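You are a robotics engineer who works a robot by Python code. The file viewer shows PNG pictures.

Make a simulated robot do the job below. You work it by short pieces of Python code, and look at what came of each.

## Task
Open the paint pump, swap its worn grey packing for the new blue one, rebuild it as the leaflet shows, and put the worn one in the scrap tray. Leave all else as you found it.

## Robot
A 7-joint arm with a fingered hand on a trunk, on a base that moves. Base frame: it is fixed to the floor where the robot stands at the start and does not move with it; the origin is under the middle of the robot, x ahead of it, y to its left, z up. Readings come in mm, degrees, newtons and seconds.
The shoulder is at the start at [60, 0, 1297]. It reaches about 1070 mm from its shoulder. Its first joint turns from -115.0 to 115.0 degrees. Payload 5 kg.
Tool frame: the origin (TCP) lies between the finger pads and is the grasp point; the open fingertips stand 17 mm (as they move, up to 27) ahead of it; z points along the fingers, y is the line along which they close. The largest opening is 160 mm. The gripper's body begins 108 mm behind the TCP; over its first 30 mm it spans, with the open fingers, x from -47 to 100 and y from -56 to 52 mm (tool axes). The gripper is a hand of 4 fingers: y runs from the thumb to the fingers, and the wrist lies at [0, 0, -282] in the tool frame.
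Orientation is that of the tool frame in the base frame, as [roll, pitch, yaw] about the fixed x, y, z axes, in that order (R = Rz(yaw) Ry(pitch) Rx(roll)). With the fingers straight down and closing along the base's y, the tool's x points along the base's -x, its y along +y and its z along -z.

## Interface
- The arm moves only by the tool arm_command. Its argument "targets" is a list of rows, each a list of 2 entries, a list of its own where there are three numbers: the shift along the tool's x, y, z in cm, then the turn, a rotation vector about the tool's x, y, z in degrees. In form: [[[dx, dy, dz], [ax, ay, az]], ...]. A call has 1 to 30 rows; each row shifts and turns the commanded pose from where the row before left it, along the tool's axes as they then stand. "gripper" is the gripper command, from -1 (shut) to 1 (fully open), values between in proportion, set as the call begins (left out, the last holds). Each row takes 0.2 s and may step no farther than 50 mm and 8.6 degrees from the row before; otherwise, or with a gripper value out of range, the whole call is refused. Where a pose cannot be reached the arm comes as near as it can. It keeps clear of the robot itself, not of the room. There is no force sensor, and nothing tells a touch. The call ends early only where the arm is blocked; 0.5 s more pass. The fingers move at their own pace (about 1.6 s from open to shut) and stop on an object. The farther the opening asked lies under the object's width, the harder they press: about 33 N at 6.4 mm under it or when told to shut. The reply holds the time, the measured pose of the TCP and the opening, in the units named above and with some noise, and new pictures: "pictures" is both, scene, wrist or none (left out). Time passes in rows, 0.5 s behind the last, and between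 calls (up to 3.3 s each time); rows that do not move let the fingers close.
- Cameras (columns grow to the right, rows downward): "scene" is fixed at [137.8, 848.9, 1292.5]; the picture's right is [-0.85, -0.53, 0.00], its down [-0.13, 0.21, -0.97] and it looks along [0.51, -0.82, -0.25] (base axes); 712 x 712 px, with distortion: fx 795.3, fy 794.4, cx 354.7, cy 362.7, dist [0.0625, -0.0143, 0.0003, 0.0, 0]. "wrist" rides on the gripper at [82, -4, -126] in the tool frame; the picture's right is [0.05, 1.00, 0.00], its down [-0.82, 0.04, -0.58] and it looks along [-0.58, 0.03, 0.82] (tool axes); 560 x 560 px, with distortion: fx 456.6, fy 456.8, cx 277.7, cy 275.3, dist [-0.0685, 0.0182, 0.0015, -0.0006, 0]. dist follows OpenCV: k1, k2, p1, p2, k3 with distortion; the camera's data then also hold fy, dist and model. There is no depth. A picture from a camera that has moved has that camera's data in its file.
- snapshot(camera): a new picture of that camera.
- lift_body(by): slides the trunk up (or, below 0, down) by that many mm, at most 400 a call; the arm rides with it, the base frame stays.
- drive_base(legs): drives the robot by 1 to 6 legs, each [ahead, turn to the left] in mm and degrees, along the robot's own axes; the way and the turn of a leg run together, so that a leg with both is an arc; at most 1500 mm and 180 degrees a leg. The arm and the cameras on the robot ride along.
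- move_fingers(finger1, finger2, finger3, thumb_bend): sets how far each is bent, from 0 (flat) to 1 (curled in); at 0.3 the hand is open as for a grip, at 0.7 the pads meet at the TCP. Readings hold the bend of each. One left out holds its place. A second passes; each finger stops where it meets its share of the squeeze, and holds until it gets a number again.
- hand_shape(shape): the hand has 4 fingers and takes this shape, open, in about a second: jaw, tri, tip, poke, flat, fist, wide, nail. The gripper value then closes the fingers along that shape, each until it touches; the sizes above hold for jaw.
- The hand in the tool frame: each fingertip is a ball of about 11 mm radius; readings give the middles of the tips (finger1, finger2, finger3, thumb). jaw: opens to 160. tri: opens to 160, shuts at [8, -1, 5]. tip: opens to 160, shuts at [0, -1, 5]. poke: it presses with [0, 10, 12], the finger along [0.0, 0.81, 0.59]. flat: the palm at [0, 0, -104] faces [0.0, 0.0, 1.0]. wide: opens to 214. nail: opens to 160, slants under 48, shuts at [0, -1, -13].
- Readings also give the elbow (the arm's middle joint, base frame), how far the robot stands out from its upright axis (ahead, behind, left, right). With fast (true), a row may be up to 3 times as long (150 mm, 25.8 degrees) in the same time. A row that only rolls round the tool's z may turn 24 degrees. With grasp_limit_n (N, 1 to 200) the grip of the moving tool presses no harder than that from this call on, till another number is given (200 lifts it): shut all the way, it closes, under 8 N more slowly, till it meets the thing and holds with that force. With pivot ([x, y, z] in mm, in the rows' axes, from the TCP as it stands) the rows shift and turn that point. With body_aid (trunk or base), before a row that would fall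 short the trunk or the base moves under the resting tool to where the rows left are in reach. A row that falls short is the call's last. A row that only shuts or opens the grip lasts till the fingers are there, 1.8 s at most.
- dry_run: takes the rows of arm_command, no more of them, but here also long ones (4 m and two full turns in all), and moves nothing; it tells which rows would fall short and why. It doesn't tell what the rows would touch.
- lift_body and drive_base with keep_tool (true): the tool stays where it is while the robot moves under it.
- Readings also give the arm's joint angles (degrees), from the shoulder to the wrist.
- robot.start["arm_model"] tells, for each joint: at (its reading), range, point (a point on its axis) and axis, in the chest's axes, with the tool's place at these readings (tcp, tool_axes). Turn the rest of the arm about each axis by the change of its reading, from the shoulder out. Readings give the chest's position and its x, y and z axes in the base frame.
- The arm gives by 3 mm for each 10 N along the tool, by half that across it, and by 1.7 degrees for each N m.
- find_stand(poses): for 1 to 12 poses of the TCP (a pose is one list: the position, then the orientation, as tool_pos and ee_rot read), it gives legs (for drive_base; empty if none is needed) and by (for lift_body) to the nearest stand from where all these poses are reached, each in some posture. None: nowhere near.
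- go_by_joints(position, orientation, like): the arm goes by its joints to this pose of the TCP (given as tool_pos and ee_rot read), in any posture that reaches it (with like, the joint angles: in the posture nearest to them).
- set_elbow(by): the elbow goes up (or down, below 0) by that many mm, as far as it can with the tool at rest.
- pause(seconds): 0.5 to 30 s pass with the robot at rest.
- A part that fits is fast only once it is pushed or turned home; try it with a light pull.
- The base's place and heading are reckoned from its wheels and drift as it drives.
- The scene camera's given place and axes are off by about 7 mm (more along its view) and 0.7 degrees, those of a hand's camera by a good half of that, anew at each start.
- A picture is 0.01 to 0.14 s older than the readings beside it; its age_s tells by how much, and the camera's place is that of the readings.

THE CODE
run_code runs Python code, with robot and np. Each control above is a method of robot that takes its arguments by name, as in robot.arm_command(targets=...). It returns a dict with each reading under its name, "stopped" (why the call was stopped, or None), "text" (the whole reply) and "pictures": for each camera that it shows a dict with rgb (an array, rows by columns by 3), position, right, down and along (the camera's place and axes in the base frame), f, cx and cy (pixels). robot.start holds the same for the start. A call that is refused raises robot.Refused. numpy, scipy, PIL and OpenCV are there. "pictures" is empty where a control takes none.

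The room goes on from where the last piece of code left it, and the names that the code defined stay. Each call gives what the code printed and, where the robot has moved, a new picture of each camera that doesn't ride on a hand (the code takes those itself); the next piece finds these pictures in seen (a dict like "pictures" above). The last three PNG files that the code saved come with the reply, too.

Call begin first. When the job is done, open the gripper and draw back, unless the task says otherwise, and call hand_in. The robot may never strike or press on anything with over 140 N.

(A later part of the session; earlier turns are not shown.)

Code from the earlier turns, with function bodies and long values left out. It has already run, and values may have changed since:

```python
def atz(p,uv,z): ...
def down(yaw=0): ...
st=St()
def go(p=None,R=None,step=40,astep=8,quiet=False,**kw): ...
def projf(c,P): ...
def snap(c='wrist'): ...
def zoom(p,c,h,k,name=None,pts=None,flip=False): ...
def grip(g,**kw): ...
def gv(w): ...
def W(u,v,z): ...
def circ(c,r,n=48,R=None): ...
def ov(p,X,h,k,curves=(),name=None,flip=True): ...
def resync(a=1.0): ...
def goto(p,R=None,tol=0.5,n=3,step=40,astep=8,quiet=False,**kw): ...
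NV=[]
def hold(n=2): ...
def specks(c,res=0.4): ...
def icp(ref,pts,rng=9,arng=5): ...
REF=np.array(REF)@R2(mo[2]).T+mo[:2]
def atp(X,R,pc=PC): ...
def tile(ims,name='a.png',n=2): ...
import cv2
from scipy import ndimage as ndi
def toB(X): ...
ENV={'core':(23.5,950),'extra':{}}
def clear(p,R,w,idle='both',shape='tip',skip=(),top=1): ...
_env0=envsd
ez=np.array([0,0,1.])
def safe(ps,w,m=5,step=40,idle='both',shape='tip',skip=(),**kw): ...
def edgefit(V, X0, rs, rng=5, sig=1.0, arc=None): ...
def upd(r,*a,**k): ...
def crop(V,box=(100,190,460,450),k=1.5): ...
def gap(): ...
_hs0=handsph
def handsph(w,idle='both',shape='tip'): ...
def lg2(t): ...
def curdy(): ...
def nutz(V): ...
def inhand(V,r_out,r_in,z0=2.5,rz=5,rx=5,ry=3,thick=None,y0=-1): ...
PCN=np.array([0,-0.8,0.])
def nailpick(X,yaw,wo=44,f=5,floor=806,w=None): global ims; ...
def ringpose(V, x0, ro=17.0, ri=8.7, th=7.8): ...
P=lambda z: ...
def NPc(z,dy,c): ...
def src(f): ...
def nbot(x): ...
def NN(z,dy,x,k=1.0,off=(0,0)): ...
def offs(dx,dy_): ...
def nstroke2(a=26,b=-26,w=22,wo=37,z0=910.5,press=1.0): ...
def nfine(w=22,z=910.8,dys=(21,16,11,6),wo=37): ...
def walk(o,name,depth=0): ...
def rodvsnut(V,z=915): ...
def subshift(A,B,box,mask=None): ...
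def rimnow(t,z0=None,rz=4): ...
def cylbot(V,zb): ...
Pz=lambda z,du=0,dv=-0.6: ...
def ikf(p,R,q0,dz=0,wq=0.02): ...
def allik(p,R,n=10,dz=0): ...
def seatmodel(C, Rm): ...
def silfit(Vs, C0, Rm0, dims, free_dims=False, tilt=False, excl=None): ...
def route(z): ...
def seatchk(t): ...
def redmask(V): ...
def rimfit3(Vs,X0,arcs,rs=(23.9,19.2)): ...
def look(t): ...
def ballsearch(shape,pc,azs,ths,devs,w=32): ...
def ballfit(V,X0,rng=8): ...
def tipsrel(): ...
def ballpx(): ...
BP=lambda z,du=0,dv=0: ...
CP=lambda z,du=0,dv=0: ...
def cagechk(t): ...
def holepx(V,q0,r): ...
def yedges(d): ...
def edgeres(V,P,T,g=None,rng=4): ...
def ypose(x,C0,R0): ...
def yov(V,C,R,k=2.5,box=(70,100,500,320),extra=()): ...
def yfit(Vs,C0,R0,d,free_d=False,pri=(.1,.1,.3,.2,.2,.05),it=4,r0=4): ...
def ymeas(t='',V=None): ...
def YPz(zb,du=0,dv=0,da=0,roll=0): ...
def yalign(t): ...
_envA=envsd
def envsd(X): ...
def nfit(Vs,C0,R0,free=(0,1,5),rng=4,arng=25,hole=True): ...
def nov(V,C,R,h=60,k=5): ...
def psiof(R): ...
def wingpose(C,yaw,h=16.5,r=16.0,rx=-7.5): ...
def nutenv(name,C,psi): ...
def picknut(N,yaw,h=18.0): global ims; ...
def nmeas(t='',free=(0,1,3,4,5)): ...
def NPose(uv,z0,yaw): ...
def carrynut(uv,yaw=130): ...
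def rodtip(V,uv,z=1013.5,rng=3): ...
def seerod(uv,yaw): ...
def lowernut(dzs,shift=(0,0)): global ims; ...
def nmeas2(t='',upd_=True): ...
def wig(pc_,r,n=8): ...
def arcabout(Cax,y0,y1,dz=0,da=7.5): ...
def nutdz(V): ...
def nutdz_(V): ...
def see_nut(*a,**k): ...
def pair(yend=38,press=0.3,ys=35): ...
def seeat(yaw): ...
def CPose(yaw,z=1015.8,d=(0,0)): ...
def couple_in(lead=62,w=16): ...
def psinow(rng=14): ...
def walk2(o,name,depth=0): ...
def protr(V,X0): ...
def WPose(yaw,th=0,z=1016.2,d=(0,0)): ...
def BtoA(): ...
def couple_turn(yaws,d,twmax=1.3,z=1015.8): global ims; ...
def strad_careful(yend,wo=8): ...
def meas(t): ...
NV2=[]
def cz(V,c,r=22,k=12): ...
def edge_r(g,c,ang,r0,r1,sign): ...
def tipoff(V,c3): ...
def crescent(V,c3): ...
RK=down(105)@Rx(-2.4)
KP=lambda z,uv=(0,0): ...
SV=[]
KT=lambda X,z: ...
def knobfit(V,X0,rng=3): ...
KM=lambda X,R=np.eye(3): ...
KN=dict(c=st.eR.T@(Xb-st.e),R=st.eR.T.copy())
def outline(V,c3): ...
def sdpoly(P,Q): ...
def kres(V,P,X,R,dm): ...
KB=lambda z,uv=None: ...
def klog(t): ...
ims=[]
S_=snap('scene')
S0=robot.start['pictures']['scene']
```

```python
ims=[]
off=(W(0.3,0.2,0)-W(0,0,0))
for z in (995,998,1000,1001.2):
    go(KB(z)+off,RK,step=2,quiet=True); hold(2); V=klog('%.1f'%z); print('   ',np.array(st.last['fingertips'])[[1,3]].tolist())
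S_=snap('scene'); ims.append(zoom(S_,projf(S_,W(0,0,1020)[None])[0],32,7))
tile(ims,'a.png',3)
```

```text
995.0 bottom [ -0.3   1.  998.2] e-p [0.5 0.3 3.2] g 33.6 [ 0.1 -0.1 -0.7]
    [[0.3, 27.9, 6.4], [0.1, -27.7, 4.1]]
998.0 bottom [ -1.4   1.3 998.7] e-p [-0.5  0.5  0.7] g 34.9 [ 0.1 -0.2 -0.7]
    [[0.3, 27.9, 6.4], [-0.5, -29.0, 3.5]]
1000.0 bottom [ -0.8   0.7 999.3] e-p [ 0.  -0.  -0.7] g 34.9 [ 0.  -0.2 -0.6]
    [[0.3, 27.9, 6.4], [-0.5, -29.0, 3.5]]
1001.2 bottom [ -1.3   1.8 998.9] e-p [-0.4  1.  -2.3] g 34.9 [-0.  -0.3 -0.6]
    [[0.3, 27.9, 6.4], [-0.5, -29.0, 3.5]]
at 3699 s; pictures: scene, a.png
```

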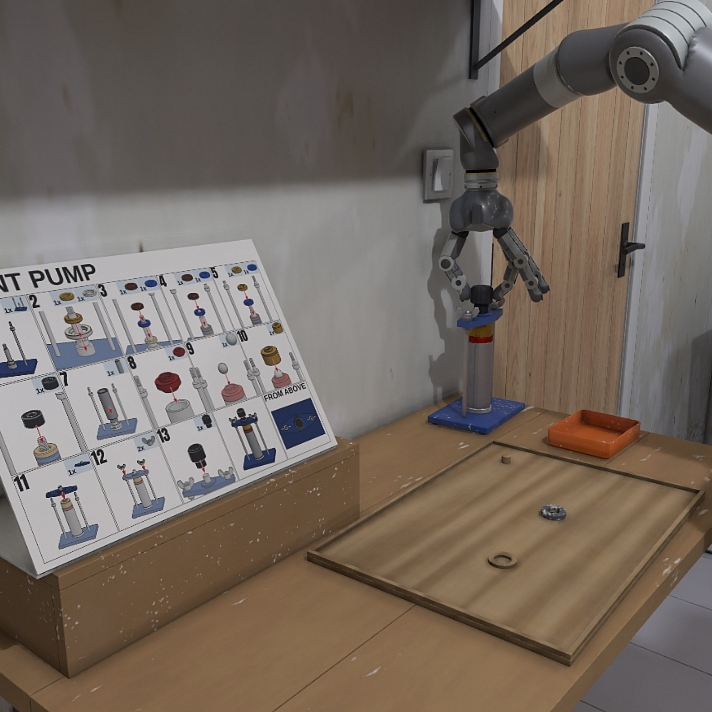

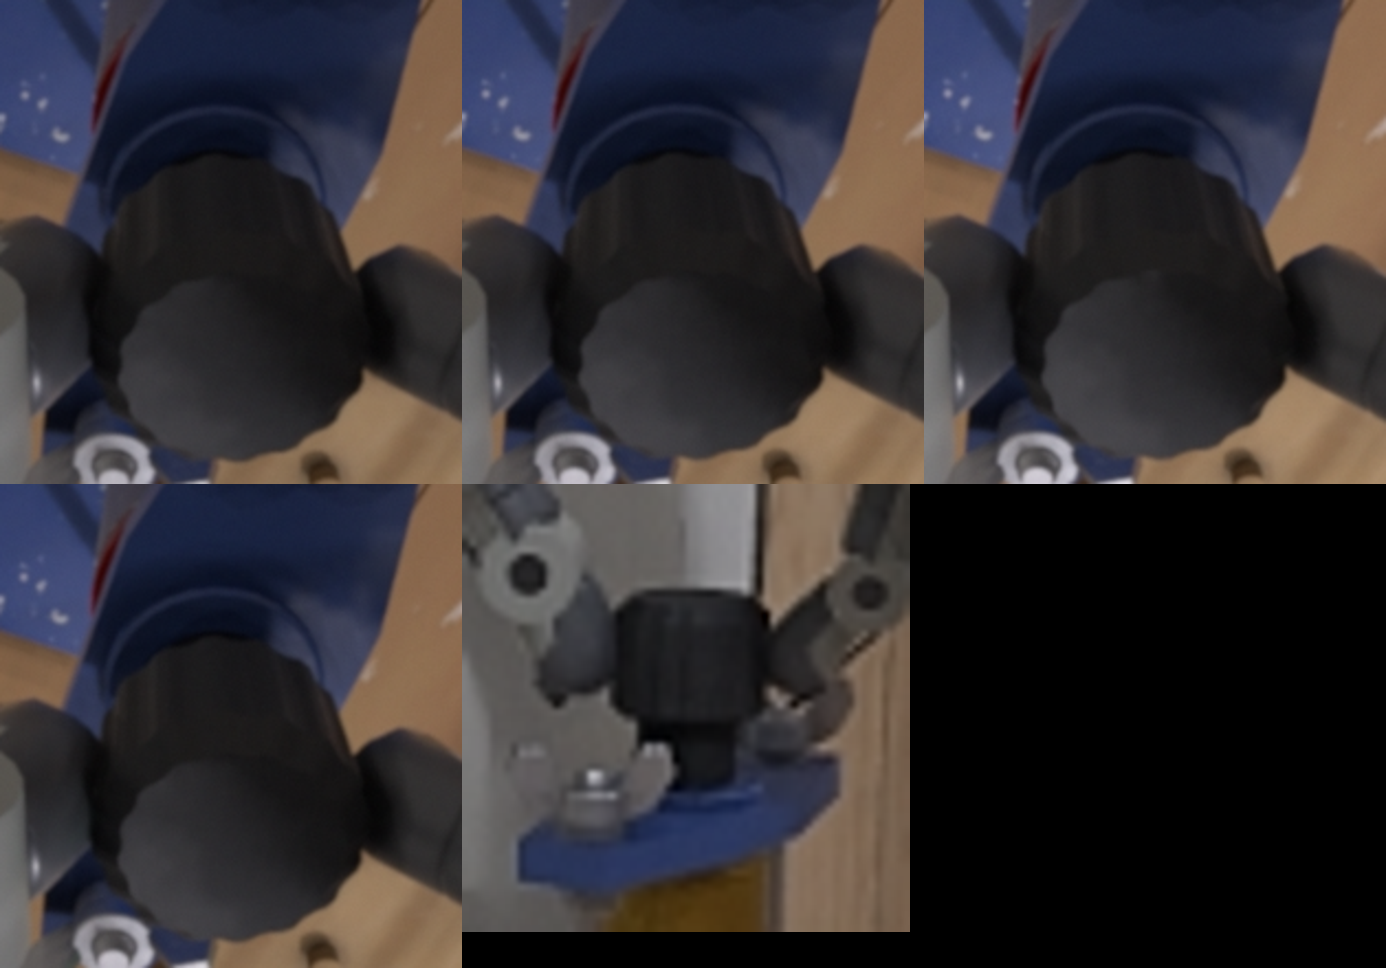

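```python
ims=[]
for z in (996,992,997.5):
    go(KB(z)+off,RK,step=2,quiet=True); hold(2); V=klog('%.1f'%z)
grip(gv(54),grasp_limit_n=200); hold(2); lg2('open')
go(st.p+ez*48,step=10,quiet=True); hold(1); ENV['spig']=(20.5,1051)
V=snap(); print(icp(REF,specks(V),4,3))
S_=snap('scene'); u_=projf(S_,W(0,0,930)[None])[0]
tile([V['rgb'],zoom(S_,u_,85,5),zoom(S0,u_,85,5)],'a.png',3)
```

```text
996.0 bottom [ -0.8   0.8 998.4] e-p [-0.1  0.1  2.4] g 34.9 [ 0.2 -0.1 -0.7]
992.0 bottom [ -0.1   1.6 997.4] e-p [0.6 0.9 5.4] g 35.1 [ 0.3 -0.  -0.7]
trunk z 1177.7 -> 1176.4
997.5 bottom [ -1.    1.1 996.8] e-p [-0.2  0.3 -0.7] g 35.0 [ 0.1 -0.2 -0.7]
open     t3704.5 w55.2 g55.2 c-0.3 e-p [-0.1  0.8  1.8] twist 0.59
(array([-0.82,  0.74,  0.04]), 7)
at 3706 s; pictures: scene, a.png
```

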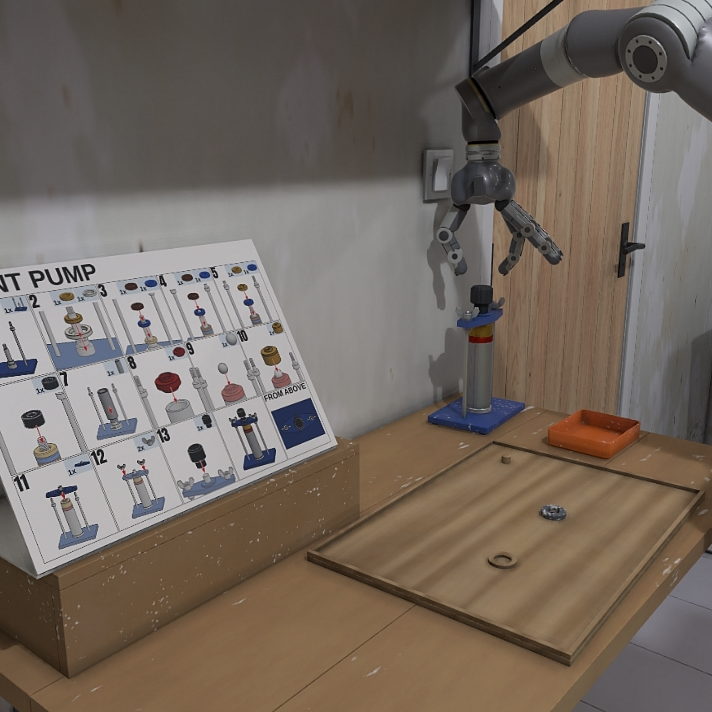

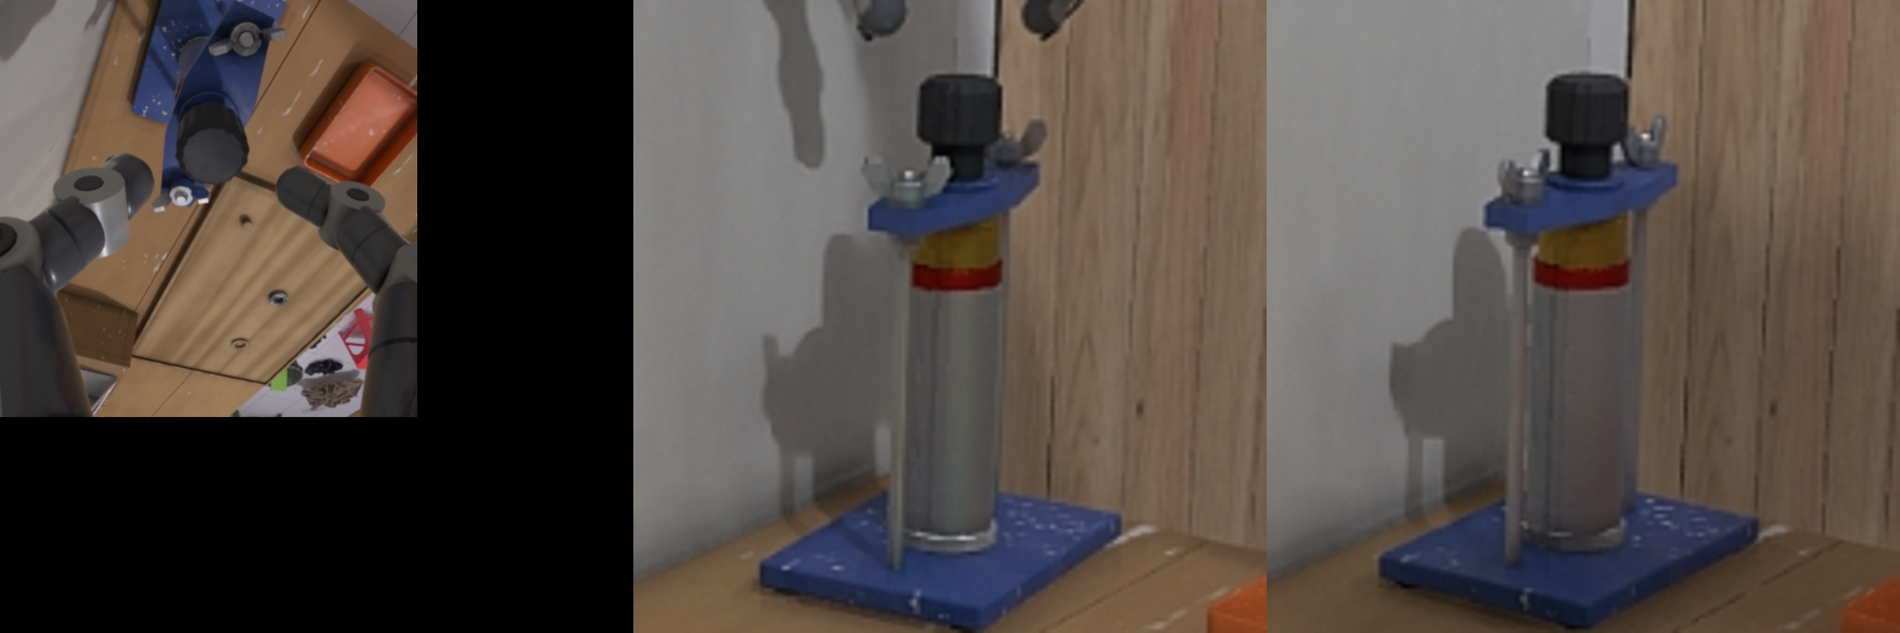

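```python
print(ENV['extra']['worn']); print(PCN)
RW=down(87.3); WX=np.array([428.8,-135.5,813.5]); NP_=lambda X,z: atp(np.r_[X[:2],z],RW,PCN)
ps=[(W(-140,0,1090),RK),(np.array([450,-200,980.]),RW)]
safe(ps,54,m=5,step=35)
upd(robot.hand_shape(shape='nail')); grip(gv(44),grasp_limit_n=200); hold(2); print(st.last['width'],st.last['fingertips'])
ps=[(NP_(WX,900),RW),(NP_(WX,850),RW)]
safe(ps,44,m=5,step=30,shape='nail'); resync(0.9); goto(*ps[-1],quiet=True); hold(1); V=snap()
for r in (15.5,16,16.5,17):
    X,s=edgefit(V,WX,[(r,0)],rng=5); print(r,np.round(X,1),round(s,2))
for r in (6,6.5,7,7.5,8):
    X,s=edgefit(V,WX,[(r,0)],rng=5); print(r,np.round(X,1),round(s,2))
tile([V['rgb'],ov(V,WX,70,4,[circ(WX,16.5),circ(WX,7)],flip=False)],'a.png',2)
```

```text
((428.8, -135.5), 17.5, 806, 814)
[ 0.  -0.8  0. ]
[(14.7, 'spigot', 'th_nail'), (77.0, 'spigot', 'th_tip')]
every row is in reach

t 3709.6 est [ 448.53 -202.21  982.01] err [-1.47 -2.21  2.01] [ 0.3  -0.28  0.4 ] w 55.2 q [-58.9, 17.3, -48.6, 129.5, 8.3, 47.0, 159.2] elbz 1539.2 
41.7 [[30.3, 124.8, -15.0], [0.7, 32.5, -11.7], [-29.7, 124.2, -15.0], [-0.4, -35.4, -13.3]]
[(79.4, 'tray', 'idle-30_tip'), (29.4, 'tray', 'idle-30_tip')]
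every row is in reach

t 3715.5 est [ 425.36 -137.14  851.83] err [-2.64 -1.68  1.83] [ 0.33 -0.26  0.61] w 42.3 q [-53.9, 34.0, -31.9, 132.0, 38.4, 28.6, 152.1] elbz 1478.8 
15.5 [ 428.6 -137.2  813.5] 4.41
16 [ 428.  -136.1  813.5] 4.49
16.5 [ 428.7 -135.2  813.5] 4.92
17 [ 428.9 -134.9  813.5] 5.22
6 [ 430.5 -139.   813.5] 5.08
6.5 [ 430.9 -138.8  813.5] 5.11
7 [ 431.7 -139.2  813.5] 5.12
7.5 [ 431.8 -140.   813.5] 4.96
8 [ 429.3 -134.9  813.5] 5.01
at 3718 s; pictures: scene, a.png
```

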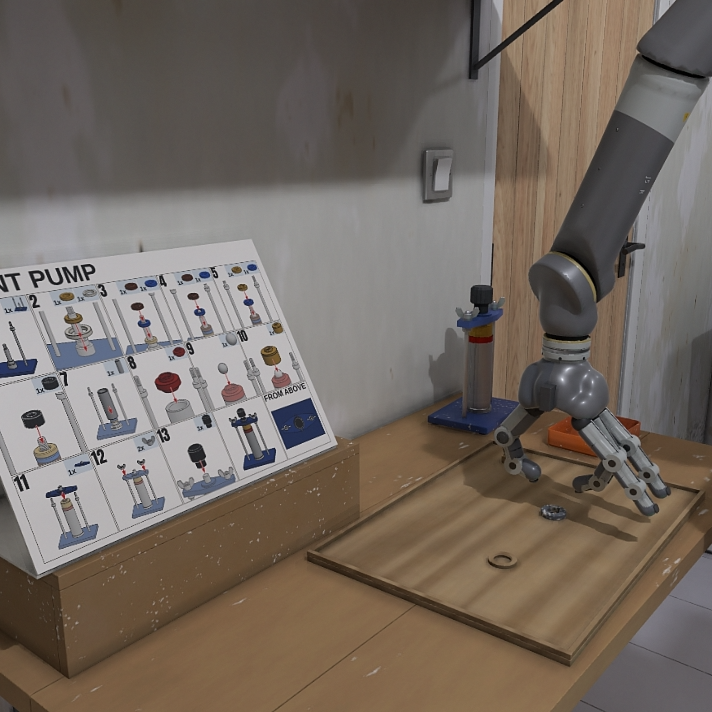

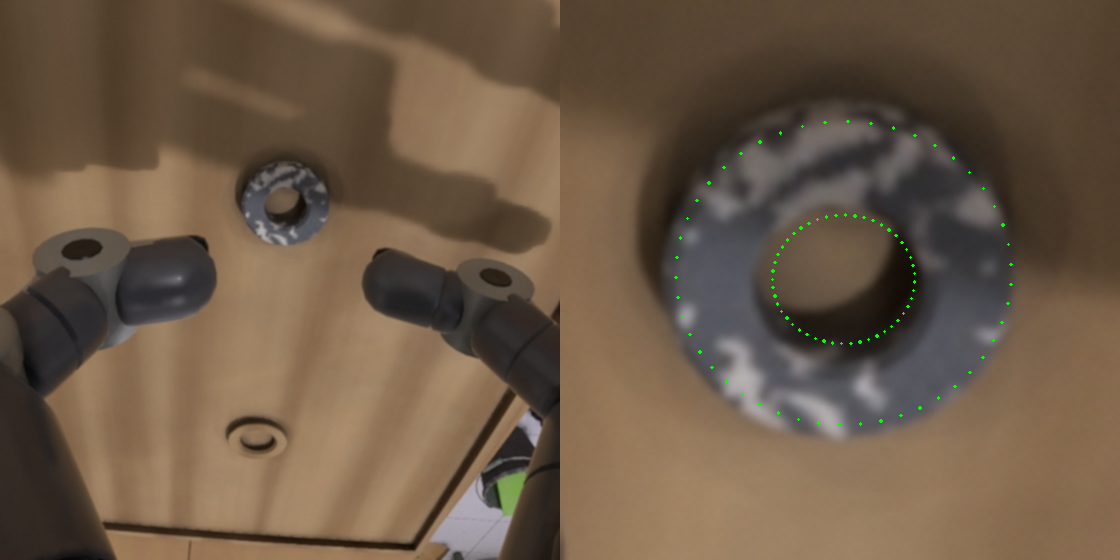

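```python
WX=np.array([429.0,-135.0,813.5]); ww=ENV['extra'].pop('worn')
for y in (70,87.3,100,120,140,160,175):
    R=down(y); print(y, clear(atp(np.r_[WX[:2],806],R,PCN),R,44,'both','nail',skip=[('tray','f2'),('tray','th'),('bench','f2'),('bench','th')],top=2), clear(atp(np.r_[WX[:2],806],R,PCN),R,44,'ext','nail',skip=[('tray','f2'),('tray','th'),('bench','f2'),('bench','th')],top=1))
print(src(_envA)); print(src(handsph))
```

```text
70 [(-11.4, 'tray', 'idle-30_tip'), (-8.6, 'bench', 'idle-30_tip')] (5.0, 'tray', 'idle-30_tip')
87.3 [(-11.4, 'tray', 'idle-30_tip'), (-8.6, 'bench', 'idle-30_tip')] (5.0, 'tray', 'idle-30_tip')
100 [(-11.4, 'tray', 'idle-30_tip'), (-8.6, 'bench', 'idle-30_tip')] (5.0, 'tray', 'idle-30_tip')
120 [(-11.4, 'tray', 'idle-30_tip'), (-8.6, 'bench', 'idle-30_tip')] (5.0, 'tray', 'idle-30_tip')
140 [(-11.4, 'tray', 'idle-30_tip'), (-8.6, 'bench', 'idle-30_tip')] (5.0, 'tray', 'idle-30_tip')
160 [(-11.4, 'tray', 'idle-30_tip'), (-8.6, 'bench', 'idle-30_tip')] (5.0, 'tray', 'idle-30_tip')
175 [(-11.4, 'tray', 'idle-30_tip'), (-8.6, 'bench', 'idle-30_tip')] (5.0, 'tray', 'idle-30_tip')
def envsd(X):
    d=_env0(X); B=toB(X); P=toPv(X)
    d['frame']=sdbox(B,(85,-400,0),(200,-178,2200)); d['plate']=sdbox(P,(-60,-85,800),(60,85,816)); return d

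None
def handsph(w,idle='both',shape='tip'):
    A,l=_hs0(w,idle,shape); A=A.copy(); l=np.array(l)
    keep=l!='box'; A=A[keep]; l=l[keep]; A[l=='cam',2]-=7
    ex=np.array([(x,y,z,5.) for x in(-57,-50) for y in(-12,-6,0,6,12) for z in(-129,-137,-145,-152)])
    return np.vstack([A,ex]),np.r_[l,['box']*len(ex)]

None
at 3718 s; pictures: none, as the robot has not moved
```

```python
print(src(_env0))
for y in (87.3,120,140):
    R=down(y); p=atp(np.r_[WX[:2],806],R,PCN); print(y,[np.round(toB((p+R@np.array([sx,125,-15.]))[None])[0]) for sx in (-30,30)])
```

```text
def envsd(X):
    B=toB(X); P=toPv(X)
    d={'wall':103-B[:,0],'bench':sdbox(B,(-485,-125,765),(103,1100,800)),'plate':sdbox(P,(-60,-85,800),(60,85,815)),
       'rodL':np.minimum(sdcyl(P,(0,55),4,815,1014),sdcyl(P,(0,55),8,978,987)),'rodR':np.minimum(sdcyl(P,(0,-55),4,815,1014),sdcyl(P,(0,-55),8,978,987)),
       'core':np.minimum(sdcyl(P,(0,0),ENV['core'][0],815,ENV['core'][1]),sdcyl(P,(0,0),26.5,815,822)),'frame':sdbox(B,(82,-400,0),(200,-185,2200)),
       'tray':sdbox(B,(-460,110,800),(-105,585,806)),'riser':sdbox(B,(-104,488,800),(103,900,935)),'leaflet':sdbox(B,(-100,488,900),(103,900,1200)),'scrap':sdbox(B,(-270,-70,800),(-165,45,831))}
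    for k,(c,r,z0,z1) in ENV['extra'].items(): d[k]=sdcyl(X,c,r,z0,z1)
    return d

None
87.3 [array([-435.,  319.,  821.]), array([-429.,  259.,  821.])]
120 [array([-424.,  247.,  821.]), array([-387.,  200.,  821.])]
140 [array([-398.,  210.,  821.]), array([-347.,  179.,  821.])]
at 3718 s; pictures: none, as the robot has not moved
```

```python
RW=down(120); goto(NP_(WX,835),RW,quiet=True); hold(1); V=snap()
X,s=edgefit(V,WX,[(17.2,0)],rng=3); print(X,s); ims=[ov(V,X,70,3,[circ(X,17.2),circ(X,8.3)],flip=False)]
WX=0.5*(WX+X)
nailpick(WX,120,wo=46,f=5)
tile(ims,'a.png',3)
```

```text
[ 428.2 -134.7  813.5] 5.2800975
z811.0   t3721.9 w47.3 g46.2 c-0.3 e-p [-1.6  0.2 -0.1] twist 0.34
z808.5   t3722.3 w47.3 g46.2 c-0.3 e-p [-0.9  0.9 -0.5] twist 0.34
z806.5   t3722.7 w47.3 g46.2 c-0.3 e-p [-0.2  1.5 -0.5] twist 0.19
z805.0   t3723.4 w48.0 g46.2 c-0.3 e-p [-1.6  0.1 -1.2] twist 0.38
z803.5   t3724.1 w42.0 g44.3 c-0.1 e-p [-1.4 -0.3 -2. ] twist 0.29
[ 427.47 -133.84  805.46] [[30.4, 122.9, -12.6], [0.7, 32.0, -13.3], [-29.8, 125.9, -16.3], [-0.2, -34.3, -13.7]]
shut     t3724.8 w33.5 g31.1 c-0.7 e-p [-1.2 -0.2 -2.2] twist 0.28
[[30.1, 121.0, -10.2], [0.2, 24.9, -12.2], [-29.8, 124.9, -14.8], [-0.1, -28.2, -14.4]]
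up       t3725.7 w20.7 g21.1 c-2.6 e-p [-0.9  1.4  0.5] twist 0.32
[[30.1, 118.3, -9.6], [-0.2, 18.0, -12.1], [-30.7, 117.0, -8.9], [-0.2, -25.1, -14.0]]
at 3726 s; pictures: scene, a.png
```

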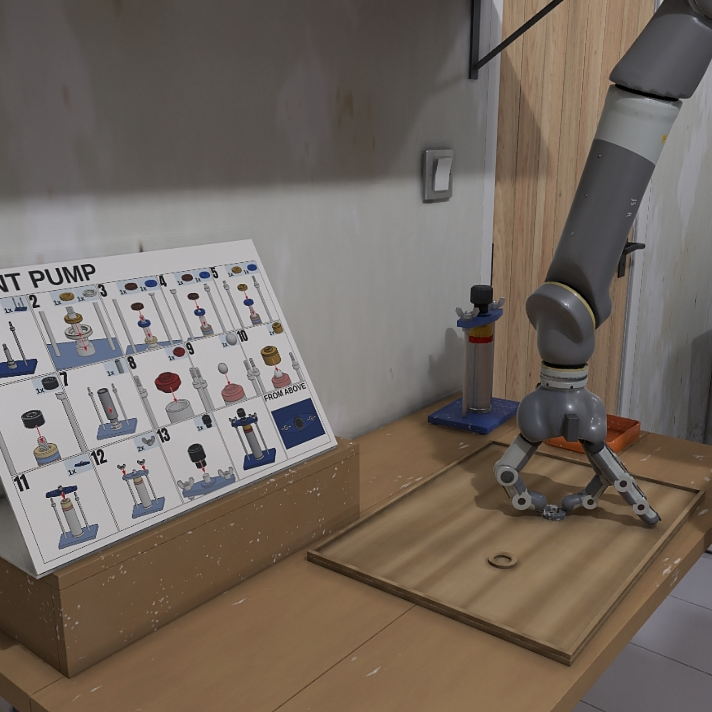

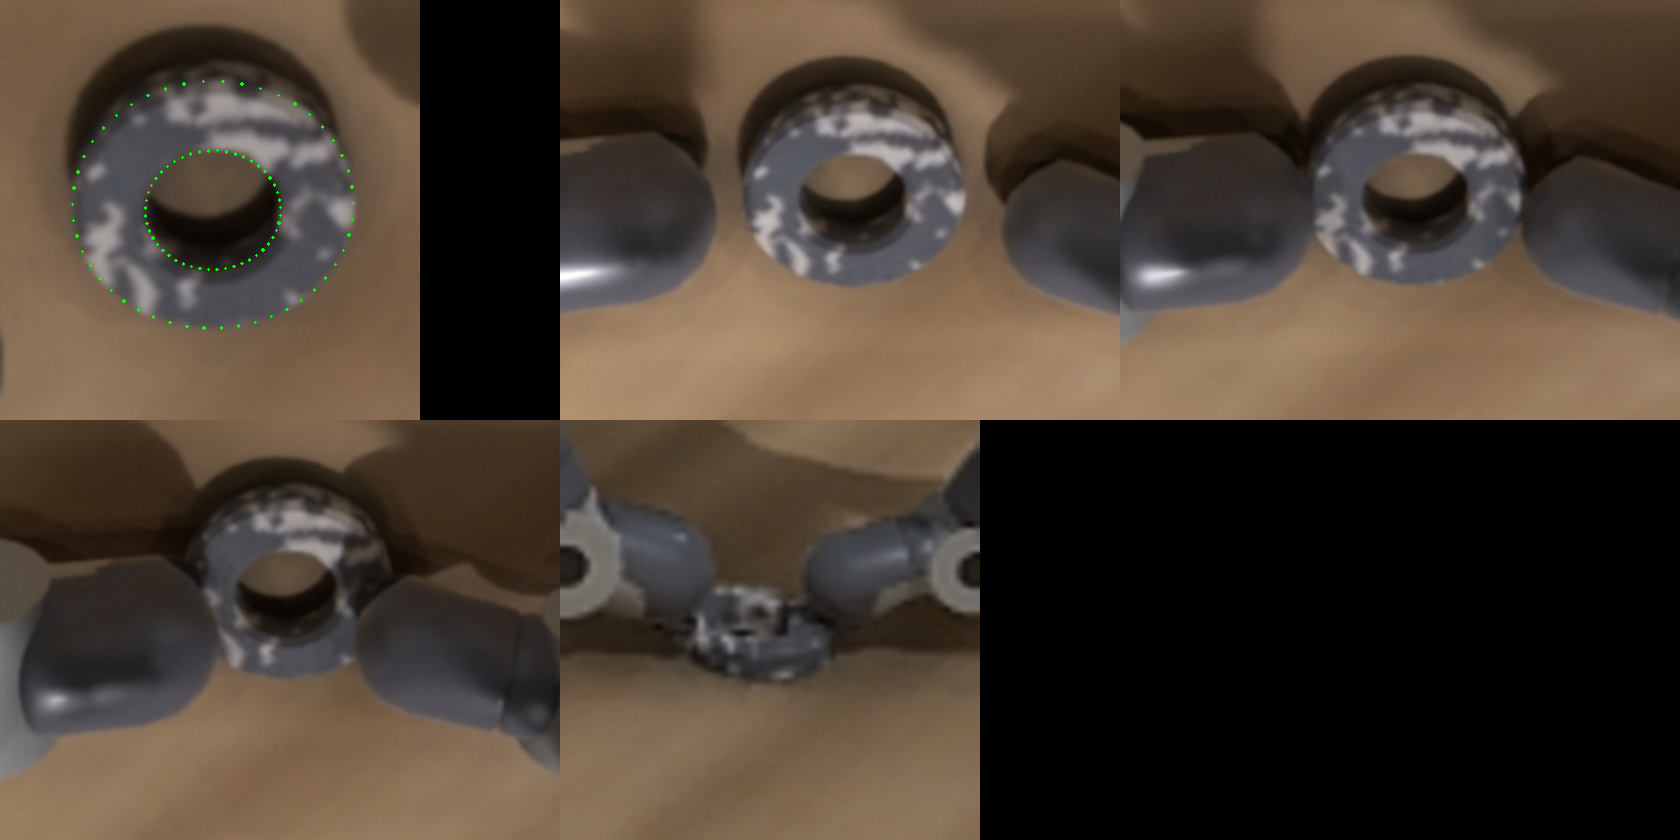

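```python
grip(gv(46),grasp_limit_n=200); hold(2); goto(NP_(WX,832),RW,step=8,quiet=True); hold(2); V=snap()
X,s=edgefit(V,WX,[(17.2,0)],rng=5); print(X,s); ims=[ov(V,X,70,3,[circ(X,17.2),circ(X,8.3)],flip=False)]
WX=X.copy()
grip(gv(44)); hold(3)
goto(NP_(WX,814),RW,step=6,quiet=True)
for z in (808,805,803,801.5):
    go(NP_(WX,z),RW,quiet=True); hold(1); lg2('z%.1f'%z); print('   ',np.round(st.e,1),st.last['fingertips'])
ims.append(crop(snap(),(140,170,420,380),2)); S_=snap('scene'); ims.append(zoom(S_,projf(S_,st.e[None])[0],35,6))
tile(ims,'a.png',3)
```

```text
[ 432.7  -131.55  813.5 ] 5.77939
z808.0   t3734.4 w41.9 g44.7 c-0.8 e-p [-0.8 -0.   0.5] twist 0.41
    [ 431.6 -131.2  807.5] [[29.5, 123.8, -14.2], [-0.7, 31.6, -11.7], [-30.4, 124.3, -14.8], [-0.5, -35.1, -13.8]]
z805.0   t3735.8 w42.5 g44.7 c-0.8 e-p [ 0.1 -0.5 -1. ] twist 0.33
    [ 432.5 -131.8  806. ] [[29.5, 123.8, -14.2], [-0.7, 31.6, -11.7], [-30.4, 124.3, -14.8], [-0.5, -35.1, -13.8]]
z803.0   t3736.8 w42.9 g44.7 c-0.8 e-p [ 0.4 -1.  -2.9] twist 0.28
    [ 433.1 -131.8  805.9] [[29.5, 123.8, -14.2], [-0.7, 31.6, -11.7], [-30.4, 124.3, -14.8], [-0.5, -35.1, -13.8]]
trunk z 1176.2 -> 1177.5
z801.5   t3737.5 w42.7 g44.7 c-0.8 e-p [-0.3 -0.9 -5.4] twist 0.32
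    [ 432.6 -131.2  806.9] [[29.5, 123.8, -14.2], [-0.7, 31.6, -11.7], [-30.4, 124.3, -14.8], [-0.5, -35.1, -13.8]]
at 3738 s; pictures: scene, a.png
```

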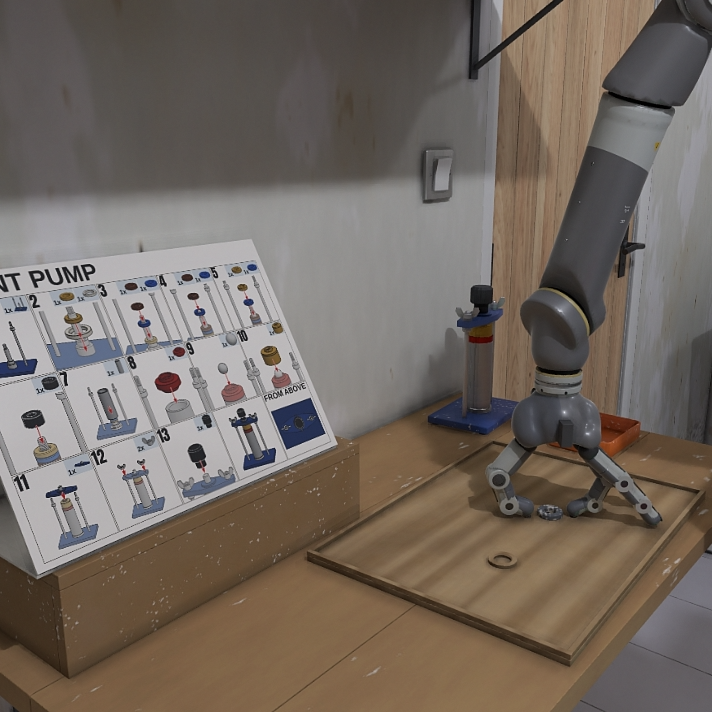

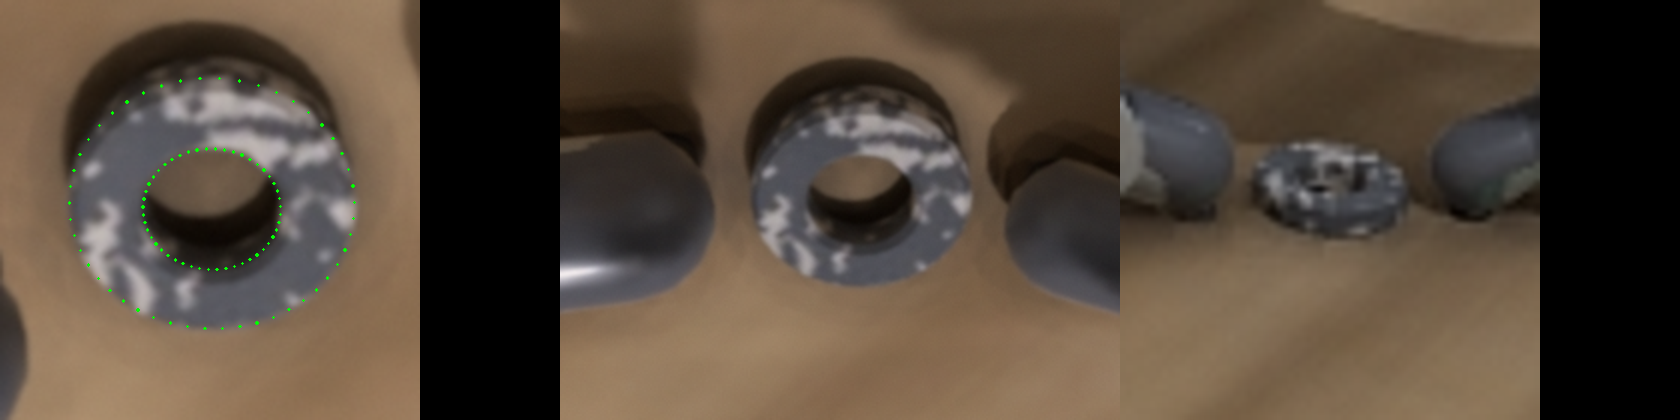

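```python
ims=[]
go(NP_(WX,805.2),RW,quiet=True); hold(1); lg2('ease')
grip(-1,grasp_limit_n=6); lg2('shut'); print(st.last['fingertips'])
for k in range(3):
    hold(2); lg2('wait'); print('   ',np.round(st.e,1),st.last['fingertips'])
    if gap()<27: break
ims.append(crop(snap(),(140,170,420,380),2)); S_=snap('scene'); ims.append(zoom(S_,projf(S_,st.e[None])[0],35,6))
if gap()>27:
    for dz in (2,2,3,5):
        go(st.p+ez*dz,RW,step=2,quiet=True); lg2('up'); print('   ',np.round(st.e,1),st.last['fingertips'])
        if gap()<26: break
    ims.append(crop(snap(),(140,170,420,380),2)); S_=snap('scene'); ims.append(zoom(S_,projf(S_,st.e[None])[0],35,6))
tile(ims,'a.png',2)
```

```text
ease     t3738.6 w41.9 g45.5 c-0.2 e-p [ 0.6 -1.4 -2.8] twist 0.28
shut     t3739.7 w28.5 g28.9 c-1.1 e-p [-0.3 -1.4 -1.8] twist 0.35
[[29.5, 123.8, -14.2], [0.2, 23.4, -12.3], [-30.4, 124.3, -14.8], [-0.3, -27.5, -13.7]]
wait     t3740.6 w26.1 g28.9 c-1.1 e-p [ 0.7  0.6 -2. ] twist 0.40
    [ 431.8 -132.8  807.2] [[29.8, 116.2, -8.3], [-0.5, 23.4, -11.4], [-30.4, 114.6, -7.5], [-0.3, -27.5, -13.7]]
wait     t3741.2 w25.5 g27.1 c-0.2 e-p [ 0.7  0.2 -2.3] twist 0.52
    [ 432.2 -132.6  807.5] [[29.8, 116.2, -8.3], [-0.5, 23.4, -11.4], [-29.6, 114.8, -7.1], [0.6, -25.7, -14.4]]
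wait     t3741.7 w25.5 g27.1 c-0.2 e-p [ 0.7  0.2 -2.3] twist 0.52
    [ 432.2 -132.6  807.5] [[29.8, 116.2, -8.3], [-0.5, 23.4, -11.4], [-29.6, 114.8, -7.1], [0.6, -25.7, -14.4]]
up       t3742.2 w25.5 g25.7 c-0.8 e-p [ 0.4  1.2 -1.6] twist 0.53
    [ 431.2 -132.9  808.8] [[29.6, 116.5, -6.0], [0.1, 22.0, -12.0], [-30.4, 113.5, -6.8], [0.6, -25.7, -14.4]]
at 3742 s; pictures: scene, a.png
```

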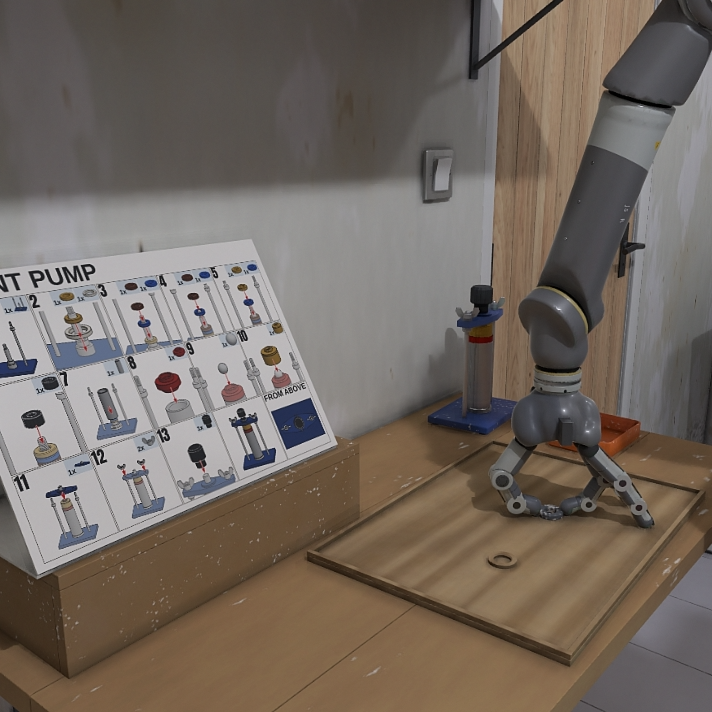

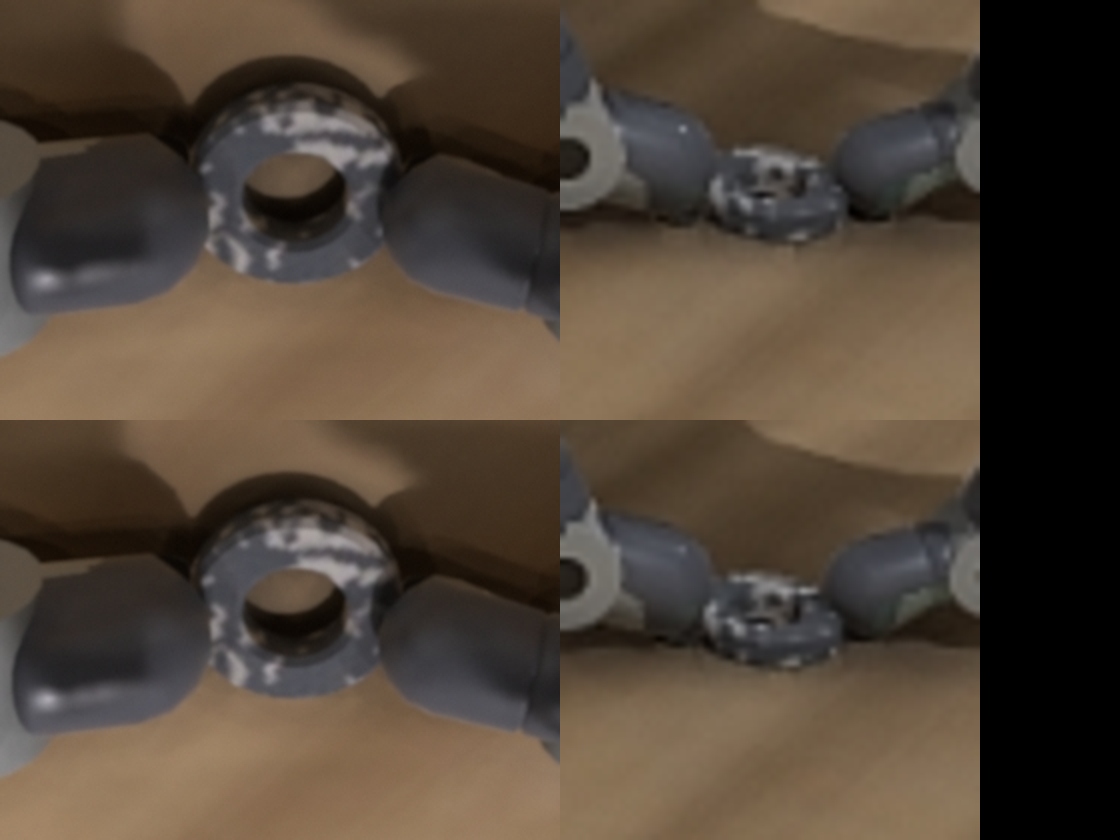

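```python
ims=[]
for dz in (2,2.5):
    go(st.p+ez*dz,RW,step=2,quiet=True); hold(1); lg2('up'); print('   ',np.round(st.e,1),st.last['fingertips'])
    ims.append(crop(snap(),(140,170,420,380),2)); S_=snap('scene'); ims.append(zoom(S_,projf(S_,st.e[None])[0],35,6))
tile(ims,'a.png',2); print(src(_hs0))
```

```text
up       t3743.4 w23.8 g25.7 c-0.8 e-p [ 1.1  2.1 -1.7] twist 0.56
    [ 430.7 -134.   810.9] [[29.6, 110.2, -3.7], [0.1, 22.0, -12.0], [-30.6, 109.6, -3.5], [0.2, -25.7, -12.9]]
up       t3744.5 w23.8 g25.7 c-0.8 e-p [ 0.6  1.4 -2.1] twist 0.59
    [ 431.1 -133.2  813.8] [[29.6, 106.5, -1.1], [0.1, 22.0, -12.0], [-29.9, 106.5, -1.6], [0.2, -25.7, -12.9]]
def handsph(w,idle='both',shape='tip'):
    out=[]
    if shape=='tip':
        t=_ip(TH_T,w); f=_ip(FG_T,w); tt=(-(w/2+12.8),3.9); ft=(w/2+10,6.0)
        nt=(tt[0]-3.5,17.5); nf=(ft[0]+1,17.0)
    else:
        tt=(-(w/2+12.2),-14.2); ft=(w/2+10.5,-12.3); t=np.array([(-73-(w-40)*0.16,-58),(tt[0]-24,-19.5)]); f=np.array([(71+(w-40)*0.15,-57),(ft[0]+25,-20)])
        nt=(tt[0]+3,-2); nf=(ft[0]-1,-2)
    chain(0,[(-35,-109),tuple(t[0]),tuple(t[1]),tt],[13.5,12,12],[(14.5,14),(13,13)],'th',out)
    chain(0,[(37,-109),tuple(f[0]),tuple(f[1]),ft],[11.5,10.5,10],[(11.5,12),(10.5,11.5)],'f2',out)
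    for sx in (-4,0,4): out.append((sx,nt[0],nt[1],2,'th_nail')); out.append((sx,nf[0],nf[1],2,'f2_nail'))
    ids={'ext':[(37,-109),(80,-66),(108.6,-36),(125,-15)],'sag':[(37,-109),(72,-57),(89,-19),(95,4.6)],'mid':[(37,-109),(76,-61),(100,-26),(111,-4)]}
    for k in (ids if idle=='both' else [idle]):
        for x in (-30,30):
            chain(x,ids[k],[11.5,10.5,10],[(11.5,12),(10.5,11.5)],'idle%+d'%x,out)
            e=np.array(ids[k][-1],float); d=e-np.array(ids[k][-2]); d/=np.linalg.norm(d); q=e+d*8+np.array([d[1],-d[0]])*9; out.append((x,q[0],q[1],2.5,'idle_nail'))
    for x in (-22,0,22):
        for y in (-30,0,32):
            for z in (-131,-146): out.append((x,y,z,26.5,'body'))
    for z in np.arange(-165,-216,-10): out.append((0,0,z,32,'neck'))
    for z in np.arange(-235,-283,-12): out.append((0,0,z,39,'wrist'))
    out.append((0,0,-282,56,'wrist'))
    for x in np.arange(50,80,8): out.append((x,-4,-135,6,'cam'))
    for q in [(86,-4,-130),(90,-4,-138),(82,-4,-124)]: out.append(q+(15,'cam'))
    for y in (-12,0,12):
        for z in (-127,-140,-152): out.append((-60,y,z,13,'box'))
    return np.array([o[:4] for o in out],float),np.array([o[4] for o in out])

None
at 3745 s; pictures: scene, a.png
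```

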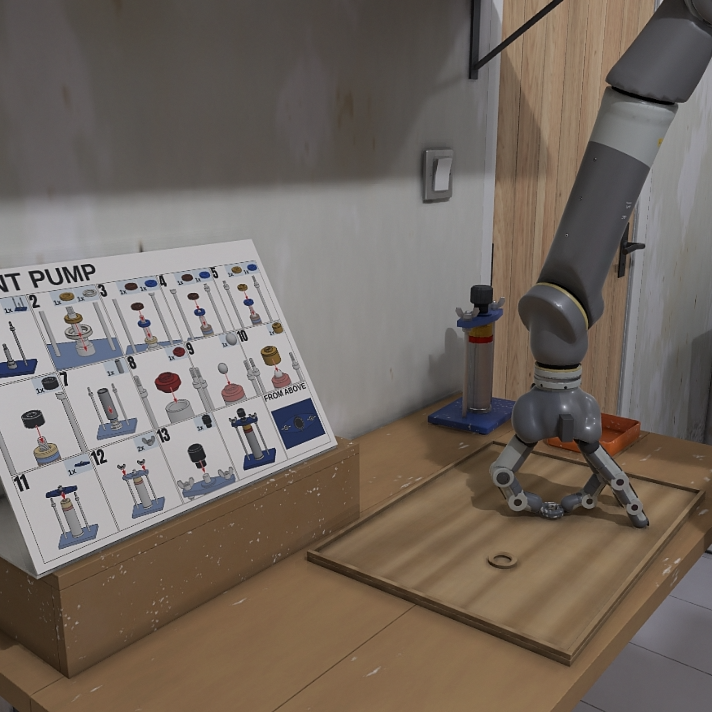

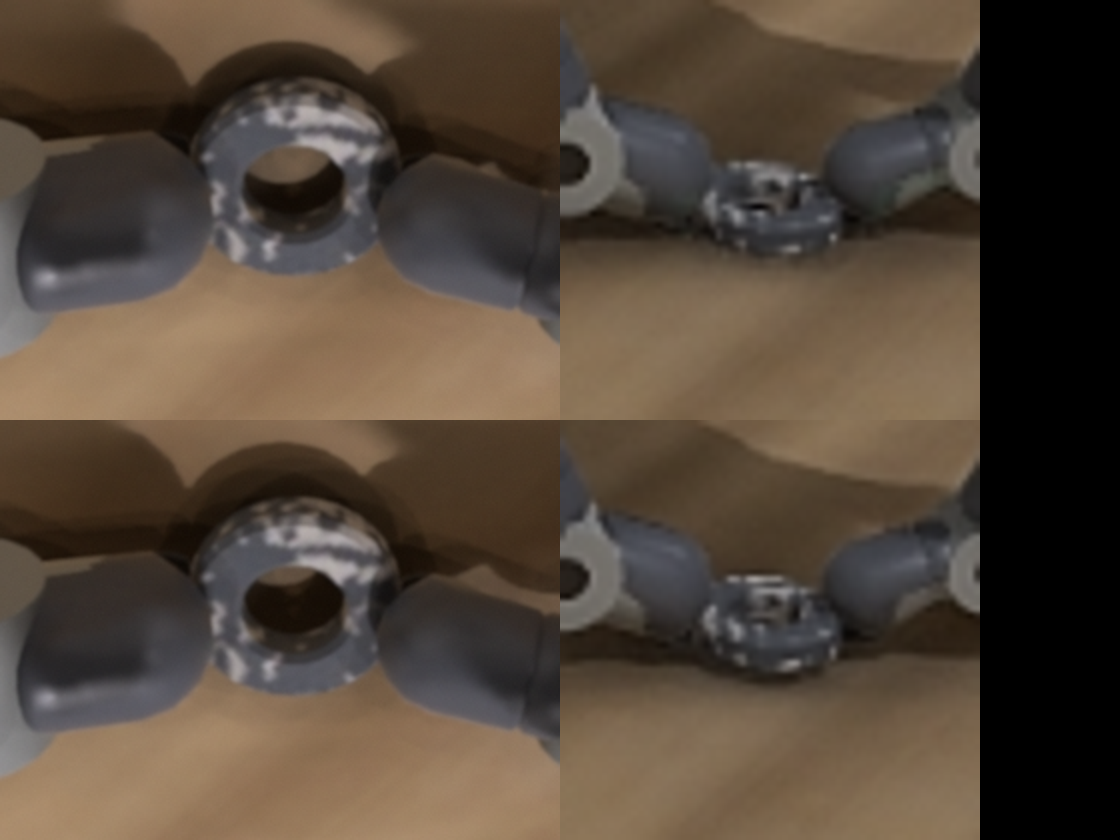

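```python
ims=[]
go(st.p+ez*14,RW,step=4,quiet=True); hold(10); lg2('held'); print(st.last['fingertips'])
ims.append(crop(snap(),(140,170,420,380),2)); S_=snap('scene'); ims.append(zoom(S_,projf(S_,st.e[None])[0],35,6))
def orange(V):
    im=V['rgb'].astype(float); m=(im[...,0]>1.75*im[...,1])&(im[...,0]>2.6*im[...,2])&(im[...,0]>50)|((im[...,0]>1.55*im[...,1])&(im[...,0]>180))
    m=ndi.binary_opening(m,iterations=2); l,n=ndi.label(m); k=1+np.argmax(ndi.sum(m,l,range(1,n+1))); return ndi.binary_fill_holes(l==k)
Vs=KN['V']
for Vs in (SV[0],NV2[0],NV[0]):
    m=orange(Vs); cs=max(cv2.findContours(m.astype(np.uint8),cv2.RETR_EXTERNAL,cv2.CHAIN_APPROX_NONE)[0],key=len)[:,0]
    Q=np.array([atz(Vs,q.astype(float),830) for q in cs[::3]]); print(np.round(np.r_[cv2.minAreaRect(Q[:,:2].astype(np.float32))[0],cv2.minAreaRect(Q[:,:2].astype(np.float32))[1],cv2.minAreaRect(Q[:,:2].astype(np.float32))[2]],1))
    ims.append(Vs['rgb'])
tile(ims,'a.png',3)
```

```text
trunk z 1177.4 -> 1176.0
held     t3747.7 w23.8 g25.7 c-0.8 e-p [ 0.1 -0.8  0.1] twist 0.62
[[29.2, 94.0, 5.1], [0.1, 22.0, -12.0], [-29.6, 94.1, 4.4], [0.2, -25.7, -12.9]]
[ 452.2 -432.7  133.4   83.7   46.7]
[ 484.4 -504.3  162.5   77.3   21.6]
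[ 512.7 -457.8  105.7   43.1   81.3]
at 3748 s; pictures: scene, a.png
```

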